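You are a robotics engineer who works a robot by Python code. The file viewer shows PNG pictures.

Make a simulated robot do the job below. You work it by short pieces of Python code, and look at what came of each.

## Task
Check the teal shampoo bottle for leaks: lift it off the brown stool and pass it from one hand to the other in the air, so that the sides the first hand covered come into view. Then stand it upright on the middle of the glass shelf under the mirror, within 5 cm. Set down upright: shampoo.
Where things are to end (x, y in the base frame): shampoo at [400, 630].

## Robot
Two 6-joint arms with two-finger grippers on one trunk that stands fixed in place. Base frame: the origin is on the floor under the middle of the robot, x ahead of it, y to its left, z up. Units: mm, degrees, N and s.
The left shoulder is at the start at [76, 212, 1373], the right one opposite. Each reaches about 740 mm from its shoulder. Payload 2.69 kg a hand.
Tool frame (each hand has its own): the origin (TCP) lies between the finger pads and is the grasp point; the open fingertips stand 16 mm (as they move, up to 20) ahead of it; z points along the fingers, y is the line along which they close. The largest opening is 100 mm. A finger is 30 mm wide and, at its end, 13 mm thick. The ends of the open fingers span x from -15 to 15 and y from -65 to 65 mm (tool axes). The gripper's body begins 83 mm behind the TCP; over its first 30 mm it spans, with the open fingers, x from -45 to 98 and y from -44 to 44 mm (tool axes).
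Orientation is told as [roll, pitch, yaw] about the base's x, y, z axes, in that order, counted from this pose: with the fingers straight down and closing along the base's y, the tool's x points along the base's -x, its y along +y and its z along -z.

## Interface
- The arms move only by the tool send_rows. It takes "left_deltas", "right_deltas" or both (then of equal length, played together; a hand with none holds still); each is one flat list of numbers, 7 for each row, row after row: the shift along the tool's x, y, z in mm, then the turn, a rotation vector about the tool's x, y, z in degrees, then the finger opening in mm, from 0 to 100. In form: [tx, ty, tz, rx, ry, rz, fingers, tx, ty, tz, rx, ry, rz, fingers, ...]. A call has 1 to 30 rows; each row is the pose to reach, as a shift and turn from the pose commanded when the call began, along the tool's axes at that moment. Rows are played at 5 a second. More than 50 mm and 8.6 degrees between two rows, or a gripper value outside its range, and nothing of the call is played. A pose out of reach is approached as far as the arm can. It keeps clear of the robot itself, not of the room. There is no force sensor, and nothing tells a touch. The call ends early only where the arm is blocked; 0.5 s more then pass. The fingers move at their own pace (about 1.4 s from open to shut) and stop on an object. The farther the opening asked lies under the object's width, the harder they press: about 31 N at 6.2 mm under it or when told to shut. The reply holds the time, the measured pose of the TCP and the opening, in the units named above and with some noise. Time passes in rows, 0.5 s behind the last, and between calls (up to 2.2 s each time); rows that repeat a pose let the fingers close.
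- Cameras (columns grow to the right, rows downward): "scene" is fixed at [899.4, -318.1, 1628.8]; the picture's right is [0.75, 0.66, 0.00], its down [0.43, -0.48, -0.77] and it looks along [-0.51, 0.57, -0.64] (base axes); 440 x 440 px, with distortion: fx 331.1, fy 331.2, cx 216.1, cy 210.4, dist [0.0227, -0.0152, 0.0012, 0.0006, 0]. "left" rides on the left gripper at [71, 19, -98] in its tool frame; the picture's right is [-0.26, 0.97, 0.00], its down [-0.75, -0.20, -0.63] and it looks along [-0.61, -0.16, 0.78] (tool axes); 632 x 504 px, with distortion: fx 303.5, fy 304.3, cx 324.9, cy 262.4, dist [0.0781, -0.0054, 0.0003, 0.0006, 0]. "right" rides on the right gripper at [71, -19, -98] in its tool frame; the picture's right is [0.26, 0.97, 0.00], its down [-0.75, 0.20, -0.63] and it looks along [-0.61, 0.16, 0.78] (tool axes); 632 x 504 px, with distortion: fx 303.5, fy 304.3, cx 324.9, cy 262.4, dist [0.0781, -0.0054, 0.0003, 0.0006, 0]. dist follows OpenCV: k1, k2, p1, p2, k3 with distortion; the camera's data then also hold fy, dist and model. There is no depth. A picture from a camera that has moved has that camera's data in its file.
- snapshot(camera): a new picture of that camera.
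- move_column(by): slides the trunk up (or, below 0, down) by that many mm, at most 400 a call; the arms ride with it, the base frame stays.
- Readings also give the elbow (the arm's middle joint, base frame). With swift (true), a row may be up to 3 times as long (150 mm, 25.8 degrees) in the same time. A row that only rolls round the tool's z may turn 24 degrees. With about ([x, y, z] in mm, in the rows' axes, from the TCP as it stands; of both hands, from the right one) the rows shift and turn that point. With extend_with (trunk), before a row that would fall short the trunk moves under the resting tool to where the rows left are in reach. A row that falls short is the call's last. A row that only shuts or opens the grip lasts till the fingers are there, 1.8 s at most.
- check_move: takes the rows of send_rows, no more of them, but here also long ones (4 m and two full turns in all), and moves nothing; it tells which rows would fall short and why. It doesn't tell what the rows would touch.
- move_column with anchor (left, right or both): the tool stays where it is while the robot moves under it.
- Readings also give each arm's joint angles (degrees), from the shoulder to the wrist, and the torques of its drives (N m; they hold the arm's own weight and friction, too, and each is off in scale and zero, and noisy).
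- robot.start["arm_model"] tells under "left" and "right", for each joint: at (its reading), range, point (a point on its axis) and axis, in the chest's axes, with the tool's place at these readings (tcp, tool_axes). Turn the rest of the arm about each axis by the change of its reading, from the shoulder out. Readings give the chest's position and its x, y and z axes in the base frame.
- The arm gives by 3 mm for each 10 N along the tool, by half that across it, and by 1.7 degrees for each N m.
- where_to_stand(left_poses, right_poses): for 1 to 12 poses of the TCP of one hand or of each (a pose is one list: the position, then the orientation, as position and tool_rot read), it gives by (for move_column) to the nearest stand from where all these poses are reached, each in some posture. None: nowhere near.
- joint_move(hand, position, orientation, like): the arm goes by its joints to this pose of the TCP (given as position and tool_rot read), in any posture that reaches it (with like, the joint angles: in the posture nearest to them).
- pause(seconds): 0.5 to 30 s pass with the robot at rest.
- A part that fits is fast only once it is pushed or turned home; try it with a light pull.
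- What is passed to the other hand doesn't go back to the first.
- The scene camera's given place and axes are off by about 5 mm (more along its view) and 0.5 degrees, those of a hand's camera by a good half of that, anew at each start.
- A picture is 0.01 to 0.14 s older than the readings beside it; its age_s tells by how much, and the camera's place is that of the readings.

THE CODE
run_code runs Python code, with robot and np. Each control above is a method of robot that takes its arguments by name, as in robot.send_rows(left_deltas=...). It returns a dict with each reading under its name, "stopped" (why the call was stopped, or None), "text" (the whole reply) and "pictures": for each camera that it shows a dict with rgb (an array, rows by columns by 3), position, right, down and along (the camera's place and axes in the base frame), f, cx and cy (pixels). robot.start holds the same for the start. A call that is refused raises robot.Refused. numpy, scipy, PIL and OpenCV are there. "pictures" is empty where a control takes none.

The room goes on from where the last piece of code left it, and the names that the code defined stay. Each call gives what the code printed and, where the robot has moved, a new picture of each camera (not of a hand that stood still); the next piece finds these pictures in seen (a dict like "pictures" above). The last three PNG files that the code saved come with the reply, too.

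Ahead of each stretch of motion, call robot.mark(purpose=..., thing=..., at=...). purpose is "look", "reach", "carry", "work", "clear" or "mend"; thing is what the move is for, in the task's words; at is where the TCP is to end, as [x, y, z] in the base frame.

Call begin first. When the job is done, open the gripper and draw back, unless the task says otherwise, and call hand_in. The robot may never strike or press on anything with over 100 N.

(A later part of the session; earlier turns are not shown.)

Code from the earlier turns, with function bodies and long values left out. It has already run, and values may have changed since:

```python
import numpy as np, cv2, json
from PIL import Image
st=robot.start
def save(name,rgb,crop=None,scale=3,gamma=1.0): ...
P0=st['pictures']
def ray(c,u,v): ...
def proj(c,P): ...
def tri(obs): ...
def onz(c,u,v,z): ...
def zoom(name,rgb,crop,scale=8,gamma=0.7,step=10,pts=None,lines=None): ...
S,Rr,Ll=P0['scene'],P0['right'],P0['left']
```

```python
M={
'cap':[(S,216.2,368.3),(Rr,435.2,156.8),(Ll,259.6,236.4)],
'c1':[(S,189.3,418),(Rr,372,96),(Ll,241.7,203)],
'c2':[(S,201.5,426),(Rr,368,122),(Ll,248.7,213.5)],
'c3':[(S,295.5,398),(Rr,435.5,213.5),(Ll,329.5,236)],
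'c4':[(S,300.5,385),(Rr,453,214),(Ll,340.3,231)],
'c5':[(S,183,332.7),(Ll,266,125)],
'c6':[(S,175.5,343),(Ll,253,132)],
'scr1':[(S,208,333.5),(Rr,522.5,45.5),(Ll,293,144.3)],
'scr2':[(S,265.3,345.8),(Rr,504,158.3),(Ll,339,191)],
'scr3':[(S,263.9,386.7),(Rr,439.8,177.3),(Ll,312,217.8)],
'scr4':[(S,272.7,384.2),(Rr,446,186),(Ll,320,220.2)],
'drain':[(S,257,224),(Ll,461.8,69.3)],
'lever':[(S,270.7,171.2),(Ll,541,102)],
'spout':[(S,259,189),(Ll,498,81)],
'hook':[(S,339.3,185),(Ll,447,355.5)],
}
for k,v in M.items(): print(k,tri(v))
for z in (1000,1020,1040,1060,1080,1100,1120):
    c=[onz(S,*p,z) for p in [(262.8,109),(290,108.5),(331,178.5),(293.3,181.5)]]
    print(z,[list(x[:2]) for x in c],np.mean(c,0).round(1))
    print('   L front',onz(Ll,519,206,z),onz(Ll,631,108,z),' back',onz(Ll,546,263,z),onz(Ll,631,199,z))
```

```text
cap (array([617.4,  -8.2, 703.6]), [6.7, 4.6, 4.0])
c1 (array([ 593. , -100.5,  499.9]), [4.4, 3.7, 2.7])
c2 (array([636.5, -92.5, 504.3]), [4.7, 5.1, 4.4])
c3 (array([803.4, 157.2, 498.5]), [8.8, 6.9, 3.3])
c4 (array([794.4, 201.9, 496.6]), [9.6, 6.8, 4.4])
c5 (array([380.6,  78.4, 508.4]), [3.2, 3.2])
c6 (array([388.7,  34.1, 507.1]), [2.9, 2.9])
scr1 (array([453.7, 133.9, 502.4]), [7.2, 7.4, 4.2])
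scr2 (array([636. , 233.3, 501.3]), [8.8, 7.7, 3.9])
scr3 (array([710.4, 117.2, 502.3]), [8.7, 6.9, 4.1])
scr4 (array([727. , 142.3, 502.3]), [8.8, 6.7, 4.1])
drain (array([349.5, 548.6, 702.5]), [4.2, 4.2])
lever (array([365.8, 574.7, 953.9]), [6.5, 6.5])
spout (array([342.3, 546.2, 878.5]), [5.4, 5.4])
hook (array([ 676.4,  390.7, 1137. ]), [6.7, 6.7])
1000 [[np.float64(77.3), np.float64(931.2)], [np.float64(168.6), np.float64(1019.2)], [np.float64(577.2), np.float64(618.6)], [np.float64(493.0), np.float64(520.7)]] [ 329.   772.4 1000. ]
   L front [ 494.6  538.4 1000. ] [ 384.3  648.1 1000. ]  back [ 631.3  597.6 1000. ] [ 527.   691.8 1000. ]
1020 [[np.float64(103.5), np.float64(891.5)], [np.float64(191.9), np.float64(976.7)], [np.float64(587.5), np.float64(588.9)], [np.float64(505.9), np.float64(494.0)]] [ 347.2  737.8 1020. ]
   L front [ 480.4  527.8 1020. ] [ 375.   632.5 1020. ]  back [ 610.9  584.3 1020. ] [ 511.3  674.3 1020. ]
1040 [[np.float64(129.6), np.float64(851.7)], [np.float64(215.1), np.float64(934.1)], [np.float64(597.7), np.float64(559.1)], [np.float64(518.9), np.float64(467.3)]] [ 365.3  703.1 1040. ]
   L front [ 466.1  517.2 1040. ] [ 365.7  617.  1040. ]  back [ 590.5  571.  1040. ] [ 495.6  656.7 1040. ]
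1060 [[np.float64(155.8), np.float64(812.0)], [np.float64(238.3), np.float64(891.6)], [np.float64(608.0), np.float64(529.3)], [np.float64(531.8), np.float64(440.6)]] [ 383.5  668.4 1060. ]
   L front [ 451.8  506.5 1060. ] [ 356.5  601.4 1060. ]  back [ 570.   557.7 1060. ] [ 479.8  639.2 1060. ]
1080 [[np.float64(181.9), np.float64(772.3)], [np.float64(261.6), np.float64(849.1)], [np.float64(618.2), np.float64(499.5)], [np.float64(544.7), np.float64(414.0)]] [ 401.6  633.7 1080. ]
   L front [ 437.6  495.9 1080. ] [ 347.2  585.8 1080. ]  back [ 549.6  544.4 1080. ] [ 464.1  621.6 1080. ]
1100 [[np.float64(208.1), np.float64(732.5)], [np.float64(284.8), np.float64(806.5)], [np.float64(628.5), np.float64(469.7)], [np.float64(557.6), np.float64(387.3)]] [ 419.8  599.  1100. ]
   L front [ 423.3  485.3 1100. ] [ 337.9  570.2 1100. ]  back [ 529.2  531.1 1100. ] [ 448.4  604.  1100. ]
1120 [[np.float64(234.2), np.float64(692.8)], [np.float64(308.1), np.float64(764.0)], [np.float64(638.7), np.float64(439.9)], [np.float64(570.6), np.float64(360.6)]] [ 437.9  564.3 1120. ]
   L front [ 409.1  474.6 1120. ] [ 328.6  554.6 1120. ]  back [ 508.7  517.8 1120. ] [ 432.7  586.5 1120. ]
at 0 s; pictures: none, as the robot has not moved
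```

```python
from scipy.spatial.transform import Rotation as Rot, Slerp
from scipy.optimize import least_squares
np.set_printoptions(suppress=True,precision=2,linewidth=160)
S['name']='scene';Rr['name']='right';Ll['name']='left'
def corr(c,p):
    R=np.array([c['right'],c['down'],c['along']]).T
    U,_,Vt=np.linalg.svd(R);R=U@Vt
    d=dict(c);d['position']=np.array(c['position'])+R@p[:3]
    R2=R@Rot.from_rotvec(np.radians(p[3:])).as_matrix()
    d['right'],d['down'],d['along']=R2.T
    return d
names=['scene','right','left']
def BA(M,extra=None,sig=0.6):
    keys=list(M);X0=np.array([tri(M[k])[0] for k in keys])
    def res(x):
        cp={n:x[6*i:6*i+6] for i,n in enumerate(names)}
        X=dict(zip(keys,x[18:].reshape(-1,3)));r=[]
        r+=list(cp['scene']/np.array([4,4,7,.4,.4,.4]))
        for n in ('right','left'): r+=list(cp[n]/np.array([2.5,2.5,3.5,.25,.25,.25]))
        for k in keys:
            for c,u,v in M[k]:
                r+=list((proj(corr(c,cp[c['name']]),X[k])[0]-[u,v])/sig)
        if extra: r+=list(extra(cp,X))
        return np.array(r)
    s=least_squares(res,np.r_[np.zeros(18),X0.ravel()],loss='soft_l1',x_scale=1.0)
    return {n:s.x[6*i:6*i+6] for i,n in enumerate(names)},dict(zip(keys,s.x[18:].reshape(-1,3))),s
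def ex(cp,X):
    z=np.array([X[k][2] for k in ('scr1','scr2','scr3','scr4','c1','c2','c3','c4','c5','c6')])
    return (z-z.mean())/2
CP,X,s=BA(M,ex)
print(CP);print(s.cost)
for k in X: print(k,X[k])
Sc,Rc,Lc=[corr(c,CP[c['name']]) for c in (S,Rr,Ll)]
for z in (1060,1070,1080,1090):
    c=[onz(Sc,*p,z) for p in [(262.8,109),(290,108.5),(331,178.5),(293.3,181.5)]]
    n=np.array([.702,.712,0])
    print(z,np.array(c)[:,:2].tolist(),np.mean(c,0).round(1),np.array(c)@n)
    print('   L front',onz(Lc,519,206,z)@n,onz(Lc,631,108,z)@n,' back',onz(Lc,546,263,z)@n,onz(Lc,631,199,z)@n)
```

```text
{'scene': array([-1.3 ,  2.94,  6.46, -0.59,  0.12,  0.21]), 'right': array([-0.84,  0.34, -2.99, -0.03,  0.15, -0.13]), 'left': array([ 1.69,  0.11,  0.23, -0.02,  0.2 ,  0.04])}
7.608503264788824
cap [620.55  -8.09 695.02]
c1 [ 596.1  -101.76  488.59]
c2 [641.35 -93.24 490.31]
c3 [808.4  158.08 488.61]
c4 [799.18 202.87 487.77]
c5 [384.6   76.36 489.23]
c6 [392.85  31.59 489.13]
scr1 [455.89 135.22 489.41]
scr2 [640.1  235.46 489.26]
scr3 [715.36 118.41 489.67]
scr4 [731.98 143.87 489.71]
drain [353.33 556.82 678.6 ]
lever [369.52 582.26 935.52]
spout [345.73 553.76 858.3 ]
hook [ 681.62  391.21 1128.72]
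1060 [[186.1, 771.9], [266.4, 848.0], [619.1, 504.4], [544.4, 418.9]] [ 404.   635.8 1060. ] [680.24 790.79 793.74 680.43]
   L front 681.3376 681.8664  back 801.4051999999999 796.0436
1070 [[198.8, 752.6], [277.6, 827.3], [624.0, 489.8], [550.7, 405.8]] [ 412.8  618.9 1070. ] [675.41 783.91 786.79 675.52]
   L front 672.4384 673.0133999999999  back 789.4744 784.2322
1080 [[211.4, 733.2], [288.8, 806.6], [629.0, 475.2], [556.9, 392.7]] [ 421.5  601.9 1080. ] [670.44 777.04 779.9  670.55]
   L front 663.6805999999999 664.0891999999999  back 777.4021999999999 772.3496
1090 [[224.0, 713.9], [300.0, 785.9], [633.9, 460.6], [563.2, 379.6]] [ 430.3  585.  1090. ] [665.54 770.16 772.94 665.64]
   L front 654.7814 655.3064  back 765.4714 760.5382
at 0 s; pictures: none, as the robot has not moved
```

```python
from scipy.spatial import ConvexHull
def ring(cx,cy,z,a,b,yaw,n=48,e=2.0):
    t=np.linspace(0,2*np.pi,n+1);c,s_=np.cos(np.radians(yaw)),np.sin(np.radians(yaw))
    x=a*np.sign(np.cos(t))*np.abs(np.cos(t))**(2/e);y=b*np.sign(np.sin(t))*np.abs(np.sin(t))**(2/e)
    return np.c_[cx+c*x-s_*y,cy+s_*x+c*y,np.full(n+1,z)]
def sd_hull(pts,q):
    h=ConvexHull(pts);return (np.array(q)@h.equations[:,:2].T+h.equations[:,2]).max(1)
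def z2p(crop,sc,pts): return [(crop[0]+(x+.5)/sc-.5,crop[1]+(y+.5)/sc-.5) for x,y in pts]
bodyS=z2p((180,345),12,[(284,390),(287,470),(296,560),(312,625),(370,690),(440,738),(510,757),(560,745),(586,690),(593,560),(596,450),(580,400),(300,335)])
bodyR=z2p((380,90),11,[(365,147),(300,170),(240,250),(205,380),(198,490),(225,590),(290,700),(360,800),(430,842),(430,175),(520,265),(610,350),(660,440)])
bodyL=z2p((230,180),12,[(430,183),(385,205),(350,280),(315,370),(280,460),(290,530),(490,205),(560,285),(585,360),(570,470),(530,590),(500,650)])
capS=z2p((180,345),12,[(440,198),(385,215),(352,280),(370,340),(440,374),(505,345),(528,285),(500,220)])
capR=z2p((380,90),11,[(640,600),(720,620),(760,705),(735,795),(660,865),(570,886),(495,850),(470,770),(500,680),(560,620)])
capL=z2p((230,180),12,[(355,608),(295,635),(272,690),(305,740),(380,757),(435,735),(450,690),(420,635)])
def resb(p):
    cx,cy,yaw,a,b,z1,zc,rc=p[:8];r=[]
    B=np.r_[ring(cx,cy,489+2,a,b,yaw),ring(cx,cy,z1,a,b,yaw)]
    C=ring(cx,cy,zc,rc,rc,0)
    for c,q,k in ((Sc,bodyS,capS),(Rc,bodyR,capR),(Lc,bodyL,capL)):
        r+=list(sd_hull(proj(c,B),q));r+=list(sd_hull(proj(c,C),k))
    return np.array(r)
sb=least_squares(resb,[620,-8,10,40,24,640,695,22],loss='soft_l1')
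print(sb.x,np.abs(sb.fun).mean())
cx,cy,yaw,a,b,z1,zc,rc=sb.x
RG=[ring(cx,cy,491,a,b,yaw),ring(cx,cy,z1,a,b,yaw),ring(cx,cy,zc,rc,rc,0),ring(cx,cy,zc-30,rc,rc,0)]
zoom('a.png',S['rgb'],(180,345,260,425),10,lines=[proj(Sc,g) for g in RG])
zoom('b.png',Rr['rgb'],(380,90,470,180),9,lines=[proj(Rc,g) for g in RG])
zoom('c.png',Ll['rgb'],(230,180,305,255),10,lines=[proj(Lc,g) for g in RG])
```

```text
[621.97  -7.8   13.1   39.76  23.39 631.12 695.19  21.01] 0.4999871337383448
at 0 s; pictures: a.png, b.png, c.png
```

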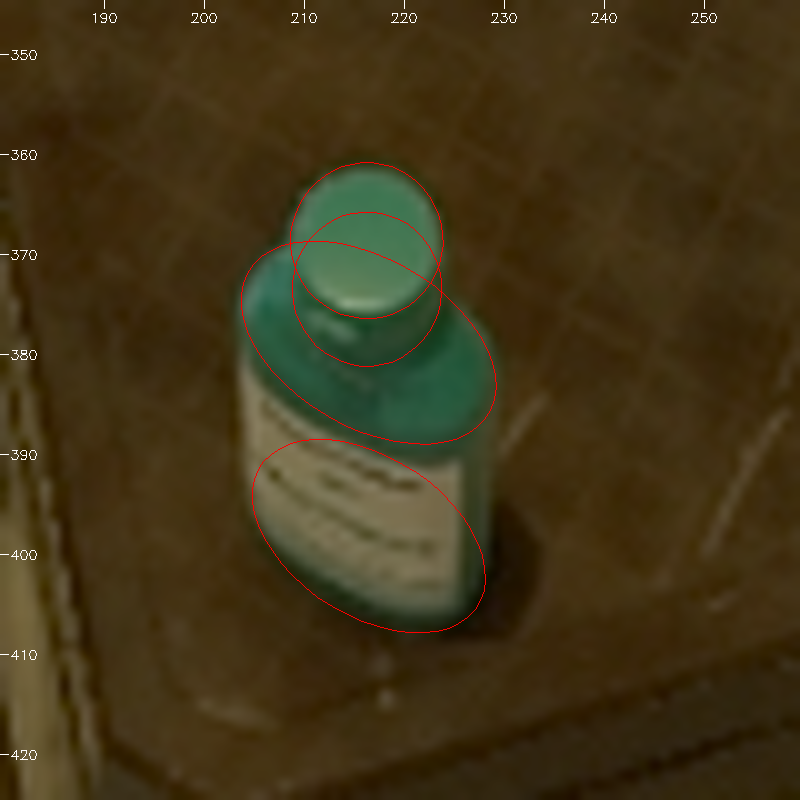

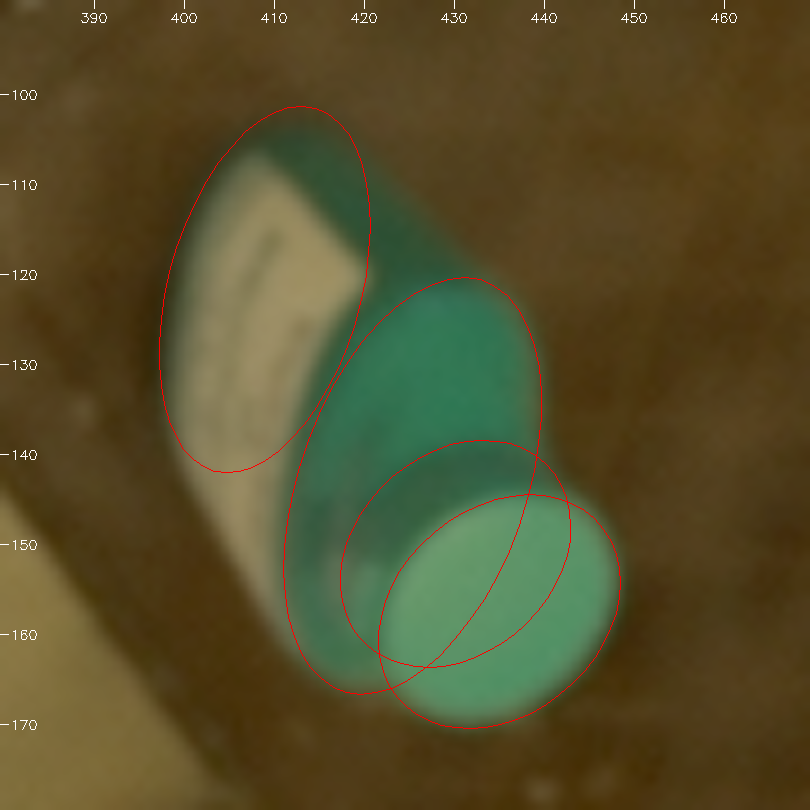

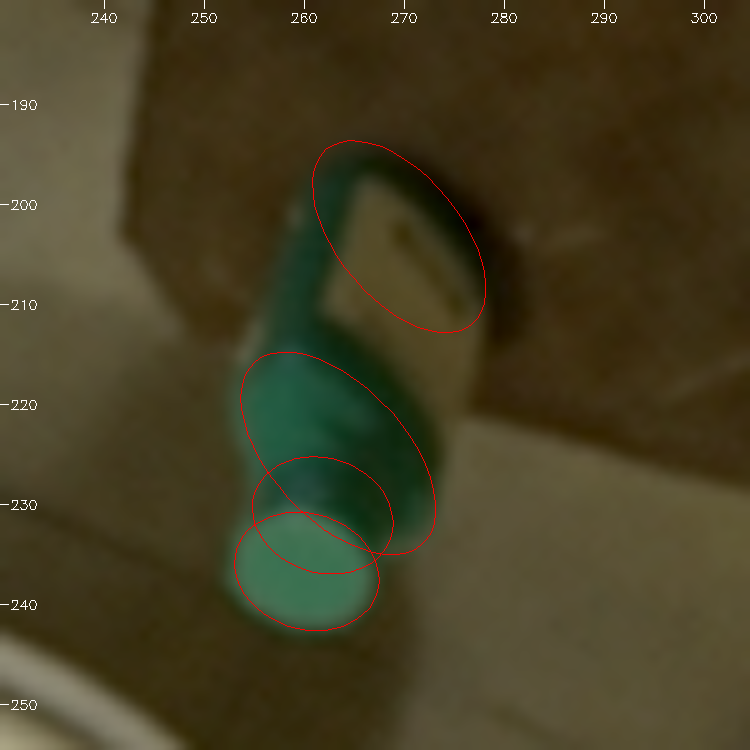

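```python
AM=st['arm_model']
R0=np.diag([-1.,1,-1])
def rpy2R(r): return Rot.from_euler('xyz',r,degrees=True).as_matrix()@R0
def R2rpy(R): return Rot.from_matrix(R@R0.T).as_euler('xyz',degrees=True)
def fk(h,q,cz):
    m=AM[h];R=np.eye(3);t=np.zeros(3);pts=[]
    for i in range(7):
        p=np.array(m['point'][i]);pts.append(R@p+t+[0,0,cz])
        ax=np.array(m['axis'][i])
        if not ax.any(): continue
        Ri=Rot.from_rotvec(ax/np.linalg.norm(ax)*np.radians(q[i]-m['at'][i])).as_matrix()
        t=t+R@(p-Ri@p);R=R@Ri
    return R@np.array(m['tcp'])+t+[0,0,cz],R@np.array(m['tool_axes']).T,np.array(pts)
idx=[0,1,3,4,5,6]
def ik(h,p,R,cz,q0,bounded=True):
    rg=np.array(AM[h]['range'])[idx];q0=np.array(q0,float)
    def f(x):
        q=np.zeros(7);q[idx]=x;P,Rq,_=fk(h,q,cz)
        return np.r_[P-p,200*Rot.from_matrix(Rq@R.T).as_rotvec()]
    if bounded: s=least_squares(f,np.clip(q0[idx],rg[:,0]+.01,rg[:,1]-.01),bounds=(rg[:,0],rg[:,1]),max_nfev=60)
    else: s=least_squares(f,q0[idx],method='lm')
    q=np.zeros(7);q[idx]=s.x
    return q,np.linalg.norm(s.fun)
def allik(h,p,R,cz,n=14):
    rg=np.array(AM[h]['range']);out=[];rs=np.random.RandomState(0)
    for i in range(n):
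        q,e=ik(h,np.array(p,float),R,cz,rs.uniform(rg[:,0],rg[:,1]))
        if e<1 and not any(np.abs(q-o).max()<3 for o in out): out.append(q)
    return out
def ori(yaw,down,camup):
    y,d=np.radians([yaw,down])
    z=np.array([np.cos(y)*np.cos(d),np.sin(y)*np.cos(d),-np.sin(d)])
    Y=np.array([-np.sin(y),np.cos(y),0])*(-1 if camup else 1)
    return np.c_[np.cross(Y,z),Y,z]
def show(h,p,R,cz,lab=''):
    print(lab,h,p,cz)
    for q in allik(h,p,R,cz): print('    ',q.round(0),'elbow',fk(h,q,cz)[2][3].round(0))
for cz in (1020,920):
  for d in (20,45):
    for cu in (0,1): show('right',[622,-8,610],ori(13,d,cu),cz,f'pick d{d} cu{cu}')
for cu in (0,1): show('left',[400,630,1125],ori(45,10,cu),1372,f'place cu{cu}')
for cu in (0,1): show('left',[480,0,1000],ori(-45,0,cu),1372,f'hand cu{cu}')
for cu in (0,1): show('right',[480,0,1060],ori(45,30,cu),1372,f'hand cu{cu}')
```

```text
pick d20 cu0 right [622, -8, 610] 1020
pick d20 cu1 right [622, -8, 610] 1020
     [ 32.  -8.   0.  43. 160.   3.  17.] elbow [ 241. -158.  789.]
pick d45 cu0 right [622, -8, 610] 1020
     [ 42. -19.   0.  34. -29. -32.  25.] elbow [257. -96. 826.]
pick d45 cu1 right [622, -8, 610] 1020
     [  42.  -19.    0.   34.  -29.  -32. -155.] elbow [257. -96. 826.]
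pick d20 cu0 right [622, -8, 610] 920
pick d20 cu1 right [622, -8, 610] 920
pick d45 cu0 right [622, -8, 610] 920
     [ 40. -22.   0.  64. -22. -58.  10.] elbow [245. -81. 724.]
pick d45 cu1 right [622, -8, 610] 920
     [  40.  -22.    0.   64.  -22.  -58. -170.] elbow [245. -81. 724.]
place cu0 left [400, 630, 1125] 1372
     [-16.  52.   0.  85. -45. -36. 107.] elbow [  26.  437. 1196.]
place cu1 left [400, 630, 1125] 1372
     [-16.  52.   0.  85. -45. -36. -73.] elbow [  26.  437. 1196.]
     [-17.  71.   0. 101. 161.  49.  98.] elbow [  41.  483. 1277.]
hand cu0 left [480, 0, 1000] 1372
     [  4. -12.   0.  57. -71.  45.  48.] elbow [ 116.  153. 1093.]
     [  1. -11.   0.  87.  80. -44. -92.] elbow [ 102.  155. 1091.]
hand cu1 left [480, 0, 1000] 1372
     [   4.  -12.    0.   57.  -71.   45. -132.] elbow [ 117.  153. 1093.]
hand cu0 right [480, 0, 1060] 1372
     [   7.   -7.    0.   98. -144.   62.  130.] elbow [ 130. -174. 1092.]
hand cu1 right [480, 0, 1060] 1372
     [   7.   -7.    0.   98. -144.   62.  -50.] elbow [ 130. -174. 1092.]
at 0 s; pictures: none, as the robot has not moved
```

```python
def rodr(ax,a):
    x,y,z=ax;K=np.array([[0,-z,y],[z,0,-x],[-y,x,0]]);return np.eye(3)+np.sin(a)*K+(1-np.cos(a))*K@K
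KM={h:dict(p=np.array(AM[h]['point']),ax=np.array([np.array(a)/max(np.linalg.norm(a),1e-9) for a in AM[h]['axis']]),at=np.array(AM[h]['at']),rg=np.array(AM[h]['range']),tcp=np.array(AM[h]['tcp']),T=np.array(AM[h]['tool_axes']).T) for h in AM}
def fkj(h,q,cz):
    m=KM[h];R=np.eye(3);t=np.zeros(3);ps=[];axs=[]
    for i in idx:
        p=m['p'][i];ps.append(R@p+t);axs.append(R@m['ax'][i])
        Ri=rodr(m['ax'][i],np.radians(q[i]-m['at'][i]));t=t+R@(p-Ri@p);R=R@Ri
    P=R@m['tcp']+t;ps=np.array(ps);axs=np.array(axs)
    J=np.r_[np.cross(axs,P-ps).T,200*axs.T]
    return P+[0,0,cz],R@m['T'],J,ps+[0,0,cz]
def ikn(h,p,R,cz,q):
    q=np.array(q,float)
    for it in range(25):
        P,Rq,J,ps=fkj(h,q,cz);e=np.r_[p-P,200*cv2.Rodrigues(R@Rq.T)[0].ravel()]
        if np.linalg.norm(e)<.2: break
        d=np.linalg.solve(J.T@J+4*np.eye(6),J.T@e);d*=min(1,.2/np.abs(d).max());q[idx]+=np.degrees(d)
    return q,np.linalg.norm(e),J,ps
def lin(A,B,n):
    sl=Slerp([0,1],Rot.from_matrix([A[1],B[1]]))
    return [(np.array(A[0])*(1-t)+np.array(B[0])*t,sl(t).as_matrix()) for t in np.linspace(0,1,n+1)[1:]]
def follow(h,path,cz,q,verbose=False):
    Q=[np.array(q,float)];em=0;sm=1e9;E=[]
    for p,R in path:
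        q,e,J,ps=ikn(h,p,R,cz,Q[-1]);Q.append(q);em=max(em,e);s_=np.linalg.svd(J)[1][-1];sm=min(sm,s_);E.append(ps[2])
        if verbose: print(np.round(p),q.round(0),round(e,1),round(s_),ps[2].round(0))
    Q=np.array(Q);rg=KM[h]['rg']
    mg=np.minimum(Q[1:]-rg[:,0],rg[:,1]-Q[1:])[:,idx].min()
    return Q[-1],dict(err=round(em,1),smin=round(sm),marg=round(mg),step=round(np.abs(np.diff(Q,axis=0)).max()),trav=round(np.abs(np.diff(Q,axis=0)).sum()))
qR0=st['right_joint angles'];qL0=st['left_joint angles']
for dz in (300,330,360,400):
  for d in (35,40,45,50):
    A=(np.array(st['right_position'])-[0,0,dz],rpy2R(st['right_tool_rot']));G=ori(13,d,0);g=np.array([622,-8,611.])
    pre=(g-110*G[:,2],G)
    q,i=follow('right',lin(A,pre,12)+lin(pre,(g,G),4),1372-dz,qR0);print(dz,d,q.round(0),i)
```

```text
300 35 [  49.   -6.    0.   13. -210.    5.  213.] {'err': np.float64(6.7), 'smin': 1, 'marg': -46, 'step': 137, 'trav': 822}
300 40 [  48.   -8.    0.    2. -126.   -4.  129.] {'err': np.float64(13.6), 'smin': 0, 'marg': -7, 'step': 89, 'trav': 635}
300 45 [ 50. -12.   0.  -1. -80.  -8.  85.] {'err': np.float64(14.2), 'smin': 1, 'marg': -6, 'step': 56, 'trav': 521}
300 50 [ 49. -17.   0.  14. -22. -23.  26.] {'err': np.float64(22.1), 'smin': 5, 'marg': -5, 'step': 20, 'trav': 357}
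330 35 [ 40. -12.   0.  17. -93.  -8.  92.] {'err': np.float64(0.1), 'smin': 7, 'marg': -10, 'step': 63, 'trav': 572}
330 40 [ 42. -16.   0.  19. -53. -15.  52.] {'err': np.float64(0.1), 'smin': 11, 'marg': -10, 'step': 31, 'trav': 459}
330 45 [ 46. -17.   0.  20. -37. -22.  38.] {'err': np.float64(0.2), 'smin': 16, 'marg': -8, 'step': 26, 'trav': 401}
330 50 [ 52. -17.   0.  14. -29. -26.  34.] {'err': np.float64(0.1), 'smin': 11, 'marg': -6, 'step': 30, 'trav': 373}
360 35 [ 35. -19.   0.  38. -42. -20.  33.] {'err': np.float64(0.1), 'smin': 21, 'marg': -13, 'step': 18, 'trav': 433}
360 40 [ 37. -20.   0.  39. -32. -28.  25.] {'err': np.float64(0.1), 'smin': 32, 'marg': -12, 'step': 17, 'trav': 384}
360 45 [ 41. -19.   0.  39. -27. -35.  22.] {'err': np.float64(0.0), 'smin': 40, 'marg': -10, 'step': 17, 'trav': 348}
360 50 [ 45. -19.   0.  36. -23. -40.  20.] {'err': np.float64(0.0), 'smin': 43, 'marg': -7, 'step': 17, 'trav': 317}
400 35 [ 33. -22.   0.  54. -30. -33.  17.] {'err': np.float64(0.1), 'smin': 40, 'marg': -16, 'step': 13, 'trav': 387}
400 40 [ 35. -22.   0.  54. -26. -40.  15.] {'err': np.float64(0.1), 'smin': 50, 'marg': -14, 'step': 13, 'trav': 353}
400 45 [ 39. -21.   0.  52. -23. -46.  14.] {'err': np.float64(0.0), 'smin': 58, 'marg': -11, 'step': 13, 'trav': 321}
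400 50 [ 43. -20.   0.  50. -20. -52.  15.] {'err': np.float64(0.1), 'smin': 63, 'marg': -8, 'step': 13, 'trav': 289}
at 0 s; pictures: none, as the robot has not moved
```

```python
def spline(keys,n=None,step=30,astep=6):
    # keys: list of (p,R); smooth path through them, chord-length parameter
    from scipy.interpolate import CubicSpline, PchipInterpolator
    from scipy.spatial.transform import RotationSpline
    P=np.array([k[0] for k in keys],float);Rs=Rot.from_matrix([k[1] for k in keys])
    d=np.maximum(np.linalg.norm(np.diff(P,axis=0),axis=1)/step,np.degrees((Rs[:-1].inv()*Rs[1:]).magnitude())/astep)
    t=np.r_[0,np.cumsum(d)]
    if n is None: n=int(np.ceil(t[-1]))
    rv=(Rs[-1].inv()*Rs).as_rotvec()
    cp=CubicSpline(t,P,bc_type='natural');cr=PchipInterpolator(t,rv)
    return [(cp(u),(Rs[-1]*Rot.from_rotvec(cr(u))).as_matrix()) for u in np.linspace(0,t[-1],n+1)[1:]]
for dz,d,off in ((360,45,[-78,-18,78]),(360,50,[-30,-7,100]),(360,55,[-30,-7,100]),(380,55,[-30,-7,100])):
    A=(np.array(st['right_position'])-[0,0,dz],rpy2R(st['right_tool_rot']));G=ori(13,d,0);g=np.array([622,-8,611.])
    print(dz,d,off)
    q,i=follow('right',lin(A,(g+off,G),6)+lin((g+off,G),(g,G),3),1372-dz,qR0,True);print(i)
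```

```text
360 45 [-78, -18, 78]
[ 560. -180.  727.] [  48.    1.    0.   74.    6. -112.   13.] 0.2 89 [ 307. -183.  837.]
[ 557. -149.  719.] [  43.   -5.    0.   81.   -2. -107.   10.] 0.1 96 [ 283. -158.  815.]
[ 554. -118.  712.] [ 37. -12.   0.  86.  -9. -99.   7.] 0.1 95 [ 255. -129.  800.]
[550. -88. 704.] [ 32. -20.   0.  88. -17. -89.   3.] 0.1 92 [ 225. -100.  791.]
[547. -57. 696.] [ 26. -27.   0.  89. -23. -76.  -2.] 0.1 87 [194. -72. 789.]
[544. -26. 689.] [ 20. -33.   0.  87. -27. -62.  -6.] 0.2 78 [166. -49. 792.]
[570. -20. 663.] [ 25. -28.   0.  75. -26. -55.   2.] 0.1 72 [189. -68. 789.]
[596. -14. 637.] [ 31. -23.   0.  60. -25. -47.  10.] 0.0 60 [217. -84. 795.]
[622.  -8. 611.] [ 41. -19.   0.  39. -27. -35.  22.] 0.0 40 [254. -94. 815.]
{'err': np.float64(0.2), 'smin': 40, 'marg': -10, 'step': 21, 'trav': 352}
360 50 [-30, -7, 100]
[ 568. -178.  730.] [  50.    2.    0.   70.    7. -111.   13.] 0.1 83 [ 316. -182.  847.]
[ 573. -146.  726.] [  47.   -4.    0.   74.    1. -106.   12.] 0.0 91 [ 300. -159.  834.]
[ 578. -113.  722.] [ 45.  -9.   0.  77.  -5. -99.  10.] 0.0 95 [ 284. -136.  823.]
[582. -80. 719.] [ 42. -15.   0.  77. -11. -91.   8.] 0.0 96 [ 266. -112.  816.]
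[587. -48. 715.] [ 39. -20.   0.  76. -17. -81.   6.] 0.0 97 [247. -91. 812.]
[592. -15. 711.] [ 37. -25.   0.  74. -22. -70.   6.] 0.0 87 [231. -72. 811.]
[602. -13. 678.] [ 37. -23.   0.  64. -21. -61.   9.] 0.0 78 [237. -80. 810.]
[612. -10. 644.] [ 40. -21.   0.  53. -21. -52.  13.] 0.0 65 [247. -88. 814.]
[622.  -8. 611.] [ 45. -19.   0.  36. -23. -40.  20.] 0.0 43 [267. -93. 827.]
{'err': np.float64(0.1), 'smin': 43, 'marg': -2, 'step': 17, 'trav': 251}
360 55 [-30, -7, 100]
[ 568. -178.  730.] [  51.    2.    0.   69.    7. -111.   13.] 0.0 81 [ 318. -182.  850.]
[ 573. -146.  726.] [  49.   -3.    0.   72.    2. -107.   12.] 0.0 88 [ 305. -160.  838.]
[ 578. -113.  722.] [  47.   -9.    0.   74.   -4. -101.   11.] 0.0 91 [ 290. -137.  830.]
[582. -80. 719.] [ 45. -14.   0.  74.  -9. -93.   9.] 0.0 93 [ 275. -115.  824.]
[587. -48. 715.] [ 43. -19.   0.  73. -15. -85.   8.] 0.0 93 [260. -94. 821.]
[592. -15. 711.] [ 41. -23.   0.  70. -20. -75.   8.] 0.0 91 [246. -76. 820.]
[602. -13. 678.] [ 41. -22.   0.  61. -19. -67.  10.] 0.0 80 [251. -83. 820.]
[612. -10. 644.] [ 44. -20.   0.  49. -18. -57.  14.] 0.1 65 [262. -89. 826.]
[622.  -8. 611.] [ 50. -18.   0.  31. -18. -44.  20.] 0.0 38 [282. -92. 844.]
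{'err': np.float64(0.1), 'smin': 38, 'marg': 0, 'step': 19, 'trav': 234}
380 55 [-30, -7, 100]
[ 568. -178.  714.] [  51.    2.    0.   69.    7. -112.   13.] 0.0 81 [ 318. -182.  831.]
[ 573. -146.  713.] [  49.   -3.    0.   73.    2. -108.   12.] 0.0 88 [ 306. -160.  821.]
[ 578. -113.  712.] [  47.   -9.    0.   75.   -4. -102.   11.] 0.0 92 [ 293. -137.  813.]
[582. -80. 712.] [ 46. -14.   0.  76.  -9. -96.   9.] 0.0 93 [ 279. -114.  808.]
[587. -48. 712.] [ 44. -19.   0.  75. -14. -88.   8.] 0.0 94 [264. -93. 805.]
[592. -15. 711.] [ 42. -23.   0.  73. -19. -79.   7.] 0.0 93 [250. -74. 805.]
[602. -13. 678.] [ 42. -22.   0.  65. -19. -71.   9.] 0.0 85 [253. -81. 803.]
[612. -10. 644.] [ 44. -20.   0.  54. -18. -62.  13.] 0.0 72 [261. -87. 806.]
[622.  -8. 611.] [ 48. -18.   0.  39. -18. -51.  17.] 0.0 51 [276. -91. 818.]
{'err': np.float64(0.0), 'smin': 51, 'marg': 0, 'step': 15, 'trav': 214}
at 0 s; pictures: none, as the robot has not moved
```

```python
import itertools,time
G=ori(15,50,0);g=np.array([622,-8,619.])
for dz in (340,350,360,380):
    A=(np.array(st['right_position'])-[0,0,dz],rpy2R(st['right_tool_rot']));off=[-15,-10,85]
    q,i=follow('right',lin(A,(g+off,G),6)+lin((g+off,G),(g,G),3),1372-dz,qR0);print(dz,q.round(0),i)
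qpick,_=follow('right',lin(A,(g+off,G),6)+lin((g+off,G),(g,G),3),1372-360,qR0)
LA=(np.array(st['left_position']),rpy2R(st['left_tool_rot']))
t0=time.time();out=[]
for hx,hy,hz,yw,dl in itertools.product((450,520),(40,120),(1000,1100,1200),(50,70,90),(0,15)):
    H=np.array([hx,hy,hz],float)
    qr,ir=follow('right',lin((g+[0,0,360],G),(H,ori(yw,50,0)),8),1372,qpick)
    for cu in (1,):
        HL=ori(yw-90,dl,cu);pl=H-[0,0,65]
        pre=(pl-110*HL[:,2],HL)
        ql,il=follow('left',lin(LA,pre,16)+lin(pre,(pl,HL),3),1372,qL0)
        if ir['marg']>0 and ir['err']<1: print(H,yw,dl,'R',qr.round(0),ir['smin'],ir['marg'],'L',ql.round(0),[float(v) for v in il.values()])
print(time.time()-t0)
```

```text
340 [ 46. -18.   0.  31. -21. -36.  19.] {'err': np.float64(0.0), 'smin': 37, 'marg': 2, 'step': 16, 'trav': 238}
350 [ 44. -18.   0.  36. -20. -40.  17.] {'err': np.float64(0.1), 'smin': 44, 'marg': 1, 'step': 14, 'trav': 225}
360 [ 44. -19.   0.  41. -19. -43.  15.] {'err': np.float64(0.1), 'smin': 50, 'marg': 1, 'step': 12, 'trav': 215}
380 [ 43. -19.   0.  47. -18. -49.  13.] {'err': np.float64(0.0), 'smin': 59, 'marg': 1, 'step': 10, 'trav': 200}
[ 450.   40. 1000.] 90 0 R [ 27. -20.   0.  84.  22. -98. -70.] 69 3 L [  -2.  -29.    0.   49.   -2.   42. -207.] [22.0, 4.0, -35.0, 20.0, 753.0]
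[ 450.   40. 1000.] 90 15 R [ 27. -20.   0.  84.  22. -98. -70.] 69 3 L [ -11.  -36.    0.   72.    0.   12. -217.] [10.9, 10.0, -45.0, 26.0, 905.0]
[ 520.   40. 1000.] 70 0 R [ 33. -18.   0.  73.  19. -81. -53.] 63 4 L [-147.  227.    0.    3.  177.   60. -189.] [25.6, 3.0, -82.0, 82.0, 1134.0]
[ 520.   40. 1000.] 70 15 R [ 33. -18.   0.  73.  19. -81. -53.] 63 4 L [-120.  231.    0.   43.  189.   62. -183.] [210.7, 0.0, -90.0, 111.0, 1140.0]
[ 520.   40. 1000.] 90 0 R [ 43. -11.   0.  58.  33. -86. -70.] 59 5 L [  19.  -23.    0.   29.   17.   47. -214.] [5.6, 8.0, -42.0, 24.0, 781.0]
[ 520.   40. 1000.] 90 15 R [ 43. -11.   0.  58.  33. -86. -70.] 59 5 L [   3.  -22.    0.   74.   98.    8. -299.] [286.8, 1.0, -127.0, 100.0, 1458.0]
[ 520.   40. 1100.] 70 0 R [ 38. -19.   0.  89.  18. -99. -44.] 68 2 L [-104.  235.    0.   66.  196.   86. -176.] [0.2, 14.0, -92.0, 71.0, 1087.0]
[ 520.   40. 1100.] 70 15 R [ 38. -19.   0.  89.  18. -99. -44.] 68 2 L [ -90.  239.    0.   81.  199.   73. -167.] [182.2, 0.0, -103.0, 117.0, 1144.0]
[ 520.   40. 1100.] 90 0 R [  46.  -11.    0.   78.   35. -103.  -56.] 70 4 L [  -1.  -36.    0.   75.   -2.   15. -214.] [10.1, 4.0, -42.0, 22.0, 800.0]
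[ 520.   40. 1100.] 90 15 R [  46.  -11.    0.   78.   35. -103.  -56.] 70 4 L [ -3. 316.   0.  85. -21.  -6. 158.] [45.7, 0.0, -169.0, 71.0, 1516.0]
[ 520.   40. 1200.] 70 0 R [  49.  -16.    0.   97.   24. -113.  -31.] 72 2 L [ -78.  244.    0.   93.  207.   87. -159.] [0.1, 10.0, -105.0, 74.0, 1155.0]
[ 520.   40. 1200.] 70 15 R [  49.  -16.    0.   97.   24. -113.  -31.] 72 2 L [   4.  -41.    0.  115.    2.  -51. -225.] [170.7, 1.0, -82.0, 128.0, 1037.0]
[ 520.   40. 1200.] 90 0 R [  55.   -8.    0.   87.   43. -114.  -42.] 75 1 L [  -6.  -47.    0.   88.  -52.    6. -175.] [29.8, 1.0, -56.0, 30.0, 1060.0]
[ 520.   40. 1200.] 90 15 R [  55.   -8.    0.   87.   43. -114.  -42.] 75 1 L [-53. 244.   0. 112.  29. -57.  39.] [213.1, 1.0, -123.0, 74.0, 1408.0]
[ 520.  120. 1000.] 90 0 R [ 55. -18.   0.  37.  32. -71. -68.] 30 3 L [   9.  -17.    0.   48.    9.   35. -204.] [21.9, 8.0, -32.0, 20.0, 691.0]
[ 520.  120. 1000.] 90 15 R [ 55. -18.   0.  37.  32. -71. -68.] 30 3 L [   1.  -22.    0.   76.   23.    1. -224.] [35.7, 4.0, -52.0, 35.0, 840.0]
[ 520.  120. 1100.] 90 0 R [ 53. -20.   0.  63.  29. -93. -55.] 65 2 L [  -2.  -26.    0.   82.  -10.    9. -196.] [37.8, 8.0, -24.0, 20.0, 720.0]
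[ 520.  120. 1100.] 90 15 R [ 53. -20.   0.  63.  29. -93. -55.] 65 2 L [  -3.   -8.    0.   99. -183.   21.   -6.] [21.3, 3.0, -19.0, 44.0, 863.0]
[ 520.  120. 1200.] 90 0 R [  62.  -18.    0.   73.   34. -105.  -43.] 72 2 L [  -4.  -37.    0.  112.    9.  -20. -226.] [59.2, 0.0, -106.0, 79.0, 1113.0]
[ 520.  120. 1200.] 90 15 R [  62.  -18.    0.   73.   34. -105.  -43.] 72 2 L [   1.  -10.    0.  119. -184.   45.   -6.] [31.9, 4.0, -20.0, 35.0, 1011.0]
5.652404308319092
at 0 s; pictures: none, as the robot has not moved
```

```python
def qual(h,q,cz):
    P,R,J,ps=fkj(h,q,cz);rg=KM[h]['rg']
    return round(np.minimum(q-rg[:,0],rg[:,1]-q)[idx].min()),round(np.linalg.svd(J)[1][-1]),int(np.sign(np.linalg.det(J)))
print('start L',qual('left',np.array(qL0),1372),'R',qual('right',np.array(qR0),1372))
for hx,hy,hz,yw in itertools.product((420,500),(-60,0),(1030,1130),(20,35,50)):
    H=np.array([hx,hy,hz],float)
    qr,ir=follow('right',lin((g+[0,0,360],G),(H,ori(yw,50,0)),8),1372,qpick)
    HL=ori(yw-90,0,1);pl=H-[0,0,65]
    ql,e,J,ps=ikn('left',pl,HL,1372,[4,0,0,57,-71,45,-132])
    print(H,yw,'R',qr.round(0),qual('right',qr,1372),'L',ql.round(0),round(e),qual('left',ql,1372),ps[2].round(0))
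def allikn(h,p,R,cz,n=40):
    rg=KM[h]['rg'];out=[];rs=np.random.RandomState(0)
    for i in range(n):
        q,e,_,_=ikn(h,np.array(p,float),R,cz,rs.uniform(rg[:,0],rg[:,1]));q=(q+180)%360-180
        if e<1 and (q>=rg[:,0]-5).all() and (q<=rg[:,1]+5).all() and not any(np.abs(q-o).max()<3 for o in out): out.append(q)
    return out
for cz in (1372,1250):
  for yw,d in itertools.product((15,30,45),(0,20)):
    for q in allikn('left',[400,630,1127],ori(yw,d,1),cz): print(cz,yw,d,q.round(0),qual('left',q,cz),fkj('left',q,cz)[3][2].round(0))
```

```text
start L (20, 38, 1) R (0, 71, -1)
[ 420.  -60. 1030.] 20 R [ -6. -50.   0. 115. -24. -70. -44.] (-27, 57, -1) L [  13.   -9.    0.   36.  -78.   65. -136.] 0 (14, 45, -1) [ 157.  161. 1100.]
[ 420.  -60. 1030.] 35 R [ -0. -39.   0. 118. -11. -85. -49.] (-16, 65, -1) L [   2.  -16.    0.   48.  -74.   54. -141.] 0 (7, 51, -1) [ 106.  133. 1096.]
[ 420.  -60. 1030.] 50 R [  5. -28.   0. 118.   3. -97. -52.] (-5, 67, -1) L [  -6.  -24.    0.   52.  -65.   44. -155.] 0 (-1, 49, -1) [  74.   96. 1108.]
[ 420.  -60. 1130.] 20 R [  8. -58.   0. 126. -37. -87. -45.] (-35, 40, -1) L [   4.  -12.    0.   72.  -96.   66. -105.] 0 (11, 70, -1) [ 115.  152. 1093.]
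[ 420.  -60. 1130.] 35 R [  15.  -43.    0.  129.  -21. -106.  -46.] (-20, 50, -1) L [  -7.  -20.    0.   80.  -99.   55. -110.] 0 (3, 63, -1) [  68.  113. 1101.]
[ 420.  -60. 1130.] 50 R [  19.  -30.    0.  130.   -2. -119.  -44.] (-7, 50, -1) L [ -17.  -32.    0.   83.  -99.   46. -122.] 0 (-9, 55, -1) [  35.   59. 1129.]
[ 420.    0. 1030.] 20 R [-13. -66.   0. 105. -34. -54. -49.] (-43, 39, -1) L [  11.   -3.    0.   40.  -76.   71. -133.] 0 (20, 50, -1) [ 151.  196. 1094.]
[ 420.    0. 1030.] 35 R [ -4. -53.   0. 109. -22. -73. -54.] (-30, 56, -1) L [   0.   -8.    0.   52.  -73.   58. -135.] 0 (15, 56, -1) [  99.  170. 1088.]
[ 420.    0. 1030.] 50 R [  4. -42.   0. 111. -10. -89. -58.] (-19, 65, -1) L [  -7.  -17.    0.   59.  -66.   47. -145.] 0 (6, 54, -1) [  64.  131. 1095.]
[ 420.    0. 1130.] 20 R [ -1. -77.   0. 115. -49. -67. -49.] (-54, 17, -1) L [   3.   -3.    0.   75.  -88.   69. -103.] 0 (20, 75, -1) [ 114.  197. 1087.]
[ 420.    0. 1130.] 35 R [  9. -62.   0. 119. -35. -89. -54.] (-39, 38, -1) L [  -6.  -10.    0.   83.  -92.   57. -105.] 0 (13, 67, -1) [  66.  162. 1088.]
[ 420.    0. 1130.] 50 R [  17.  -47.    0.  121.  -19. -107.  -54.] (-24, 51, -1) L [ -16.  -21.    0.   88.  -94.   46. -113.] 0 (2, 57, -1) [  30.  109. 1105.]
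[ 500.  -60. 1030.] 20 R [ 13. -31.   0. 100. -18. -73. -21.] (-8, 81, -1) L [  40.   -7.    0.   -6.  -58.   68. -155.] 18 (-8, 8, 1) [ 253.  161. 1149.]
[ 500.  -60. 1030.] 35 R [ 16. -24.   0. 102.  -3. -83. -32.] (-1, 84, -1) L [  26.  -12.    0.   18.  -55.   54. -153.] 0 (11, 23, -1) [ 211.  140. 1127.]
[ 500.  -60. 1030.] 50 R [ 19. -15.   0. 101.  12. -90. -40.] (8, 86, -1) L [  15.  -20.    0.   33.  -47.   41. -163.] 0 (3, 36, -1) [ 162.  111. 1116.]
[ 500.  -60. 1130.] 20 R [ 25. -34.   0. 111. -23. -94. -20.] (-11, 68, -1) L [  22.   -7.    0.   49.  -85.   61. -112.] 0 (16, 56, -1) [ 201.  168. 1116.]
[ 500.  -60. 1130.] 35 R [  27.  -24.    0.  114.   -5. -103.  -26.] (-1, 69, -1) L [  12.  -14.    0.   62.  -88.   47. -112.] 0 (9, 53, -1) [ 151.  140. 1103.]
[ 500.  -60. 1130.] 50 R [  29.  -15.    0.  114.   13. -109.  -30.] (6, 70, -1) L [   3.  -23.    0.   68.  -87.   34. -122.] 0 (0, 42, -1) [ 112.   98. 1110.]
[ 500.    0. 1030.] 20 R [ 14. -40.   0.  90. -29. -65. -17.] (-17, 77, -1) L [  32.   -0.    0.    9.  -65.   72. -144.] 11 (7, 13, -1) [ 270.  187. 1158.]
[ 500.    0. 1030.] 35 R [ 17. -34.   0.  94. -13. -75. -31.] (-11, 83, -1) L [  21.   -6.    0.   27.  -60.   58. -144.] 0 (17, 34, -1) [ 196.  176. 1112.]
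[ 500.    0. 1030.] 50 R [ 21. -26.   0.  95.   2. -85. -41.] (-3, 87, -1) L [  11.  -13.    0.   41.  -53.   44. -151.] 0 (10, 44, -1) [ 148.  145. 1101.]
[ 500.    0. 1130.] 20 R [ 25. -44.   0. 102. -33. -84. -18.] (-21, 64, -1) L [  20.    0.    0.   53.  -80.   66. -110.] 0 (23, 60, -1) [ 197.  205. 1111.]
[ 500.    0. 1130.] 35 R [ 28. -36.   0. 106. -17. -95. -28.] (-13, 70, -1) L [  10.   -6.    0.   66.  -84.   51. -108.] 0 (17, 59, -1) [ 147.  181. 1095.]
[ 500.    0. 1130.] 50 R [  31.  -27.    0.  106.    0. -104.  -34.] (-4, 73, -1) L [   2.  -14.    0.   74.  -86.   37. -113.] 0 (9, 47, -1) [ 108.  140. 1095.]
1372 15 0 [-22.  61.   0.  87.  77.  23. 167.] (5, 20, -1) [  11.  463. 1240.]
1372 15 0 [ -18.   68.    0.   61. -141.  -32.   36.] (23, 46, 1) [  33.  478. 1265.]
1372 15 20 [-28.  84.   0.  92. 138.  10. 130.] (26, 22, -1) [  32.  497. 1344.]
1372 15 20 [ -25.   83.    0.   75. -154.   -9.   62.] (10, 21, 1) [  38.  498. 1340.]
1372 30 0 [-22.  66.   0.  96. 126.  34. 124.] (38, 49, -1) [  18.  473. 1258.]
1372 30 0 [ -19.   61.    0.   69. -102.  -27.   -7.] (47, 37, 1) [  21.  462. 1235.]
1372 30 20 [-24.  64.   0.  85. -35. -17. -71.] (42, 16, 1) [   9.  469. 1254.]
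1372 45 0 [-16.  62.   0. 100. 142.  50. 104.] (22, 72, -1) [  35.  466. 1239.]
1372 45 0 [-14.  50.   0.  76. -70. -36. -50.] (52, 42, 1) [  32.  432. 1188.]
1372 45 20 [-17.  56.   0.  94. -19. -42. -92.] (49, 59, 1) [  27.  450. 1214.]
1250 15 0 [-52. 107.   0. 103. 118.  54. 170.] (2, 20, -1) [  72.  491. 1322.]
1250 15 0 [-42.  95.   0.  75. -97. -40.  24.] (24, 36, 1) [  38.  498. 1279.]
1250 30 0 [-44. 108.   0. 110. 146.  59. 148.] (18, 26, -1) [  81.  490. 1326.]
1250 30 0 [-39.  88.   0.  88. -63. -39. -19.] (27, 38, 1) [  20.  497. 1248.]
1250 30 0 [-70. 135.   0. 106. 153.  78. 176.] (-4, 24, 1) [ 187.  445. 1357.]
1250 45 0 [-26.  97.   0. 112. 165.  65. 119.] (-1, 49, -1) [  64.  499. 1281.]
1250 45 0 [-24.  72.   0.  99. -38. -50. -63.] (42, 51, 1) [  19.  484. 1167.]
at 0 s; pictures: none, as the robot has not moved
```

```python
res=[]
for hx,hy,hz,yw in itertools.product((500,530,560,590),(-100,-70,-40,-10),(1040,1080,1120,1160),(25,32,39,46,53)):
    H=np.array([hx,hy,hz],float);HR=ori(yw,50,0);HL=ori(yw-90,0,1);pl=H-[0,0,65]
    m=[];
    for h,p,R,q0 in (('right',H,HR,[25,-15,0,100,5,-100,-30]),('right',H-60*HR[:,2],HR,[25,-15,0,100,5,-100,-30]),('left',pl,HL,[4,0,0,57,-71,45,-122]),('left',pl-100*HL[:,2],HL,[4,0,0,57,-71,45,-122])):
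        q,e,J,ps=ikn(h,p,R,1372,q0);a_,b_,c_=qual(h,q,1372);m.append(min(a_,b_/4) if e<1 and c_==-1 else -99)
    res.append((min(m),hx,hy,hz,yw,m))
res.sort(key=lambda r:-r[0])
for r in res[:14]: print(r)
print(robot.where_to_stand(right_poses=[[622,-8,619]+list(R2rpy(G)),[607,-18,704]+list(R2rpy(G))])['text'])
```

```text
(10, 590, -10, 1120, 46, [10, 12, 10.5, 13.5])
(9.75, 590, -40, 1120, 46, [14, 11, 9.75, 13.0])
(9.5, 560, -40, 1080, 46, [10, 12, 9.5, 13.5])
(9.5, 590, -10, 1120, 53, [13, 12, 9.5, 12.0])
(9.25, 590, -40, 1120, 39, [11, 12, 9.25, 14.0])
(9, 560, -10, 1080, 53, [9, 11, 9, 13])
(8.75, 590, -10, 1080, 53, [12, 15, 8.75, 12.5])
(8.0, 590, -70, 1120, 39, [16, 10, 8.0, 13.5])
(8, 590, -70, 1120, 46, [19, 10, 8, 12])
(7.5, 590, -40, 1080, 53, [16, 16, 7.5, 10])
(7.25, 530, -100, 1080, 32, [9, 9, 7.25, 14.0])
(7, 530, -70, 1080, 39, [7, 8, 8, 14.5])
(7, 560, -70, 1120, 32, [8, 7, 9.75, 15.0])
(7, 560, -40, 1120, 39, [7, 7, 11.25, 14.75])
by: -700.0
at 0 s; pictures: scene
```

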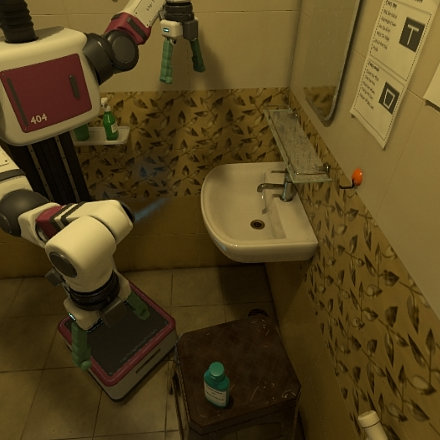

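```python
def rows(cur,path,grip):
    p0,Rc_=cur;out=[]
    if np.isscalar(grip): grip=[grip]*len(path)
    for (p,R),w in zip(path,grip):
        out+=list(Rc_.T@(np.array(p)-p0))+list(Rot.from_matrix(Rc_.T@R).as_rotvec(degrees=True))+[w]
    return [float(x) for x in out]
cur={'right':(np.array(st['right_position']),rpy2R(st['right_tool_rot'])),'left':LA}
for dz in (350,380):
  for yw,d in ((15,50),(20,55)):
    G=ori(yw,d,0);gg=g+[0,0,dz];off=np.array([-15,-10,85])
    path=lin(cur['right'],(gg+off,G),7)+lin((gg+off,G),(gg,G),3)
    r=robot.check_move(right_deltas=rows(cur['right'],path,100));print(dz,yw,d,r['text'])
for yw,d in ((13,40),(13,50),(13,60),(25,50)):
    for p in ([622,-8,619],[607,-18,704]):
        print(yw,d,p,robot.where_to_stand(right_poses=[p+list(R2rpy(ori(yw,d,0)))])['text'])
```

```text
350 15 50 right hand would fall short: row 5, 6, 7, 8, 9, 10 (row 5: the arm would meet the robot's body; short by 7.0 mm and 2.0 degrees; the last pose is in reach with the trunk moved by -300.0 mm; with extend_with the robot looks for a place from which the rows are in reach)
350 20 55 right hand would fall short: row 6, 7, 8, 9, 10 (row 6: the arm would meet the robot's body; short by 20.0 mm and 4.0 degrees; the last pose is in reach with the trunk moved by -250.0 mm; with extend_with the robot looks for a place from which the rows are in reach)
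380 15 50 right hand would fall short: row 5, 6, 7, 8, 9, 10 (row 5: the arm would meet the robot's body; short by 5.0 mm and 1.0 degrees; the last pose is in reach with the trunk moved by -300.0 mm; with extend_with the robot looks for a place from which the rows are in reach)
380 20 55 right hand would fall short: row 6, 7, 8, 9, 10 (row 6: the arm would meet the robot's body; short by 16.0 mm and 3.0 degrees; the last pose is in reach with the trunk moved by -250.0 mm; with extend_with the robot looks for a place from which the rows are in reach)
13 40 [622, -8, 619] by: -800.0
13 40 [607, -18, 704] by: -700.0
13 50 [622, -8, 619] by: -700.0
13 50 [607, -18, 704] by: -600.0
13 60 [622, -8, 619] by: -600.0
13 60 [607, -18, 704] by: -600.0
25 50 [622, -8, 619] by: -600.0
25 50 [607, -18, 704] by: -600.0
at 0 s; pictures: scene
```

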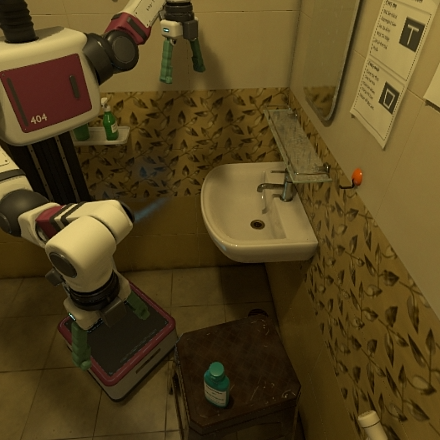

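```python
import re
def jpath(h,qa,qb,n,cz): return [fkj(h,np.array(qa)+(np.array(qb)-np.array(qa))*t,cz)[:2] for t in np.linspace(0,1,n+1)[1:]]
for q1 in (0,15,30,45,55,65,75,85):
    qa=np.array([q1,8,0,70,0,-70,10.]);qb=qa.copy();qb[1]=-22
    path=jpath('right',qR0,qa,8,1372.2)+jpath('right',qa,qb,20,1372.2)
    t=robot.check_move(right_deltas=rows(cur['right'],path,100))['text']
    m=re.search(r'\(row (\d+)',t)
    print(q1,(8-1.5*(int(m.group(1))-8)) if m else None,t[t.find('('):][:130] if m else t)
```

```text
0 -11.5 (row 21: the arm would meet the robot's body; short by 6.0 mm and 1.0 degrees; no clear posture reaches the last pose from here; i
15 -11.5 (row 21: the arm would meet the robot's body; short by 19.0 mm and 2.0 degrees; the last pose is in reach with the trunk moved by 
30 -13.0 (row 22: the arm would meet the robot's body; short by 17.0 mm and 2.0 degrees; the last pose is in reach with the trunk moved by 
45 -14.5 (row 23: the arm would meet the robot's body; short by 4.0 mm and 0.0 degrees; the last pose is in reach with the trunk moved by -
55 -16.0 (row 24: the arm would meet the robot's body; short by 10.0 mm and 1.0 degrees; the last pose is in reach with the trunk moved by 
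65 -17.5 (row 25: the arm would meet the robot's body; short by 16.0 mm and 2.0 degrees; the last pose is in reach with the trunk moved by 
75 -17.5 (row 25: the arm would meet the robot's body; short by 10.0 mm and 1.0 degrees; the last pose is in reach with the trunk moved by 
85 -17.5 (row 25: the arm would meet the robot's body; short by 14.0 mm and 1.0 degrees; no clear posture reaches the last pose from here;
at 0 s; pictures: scene
```

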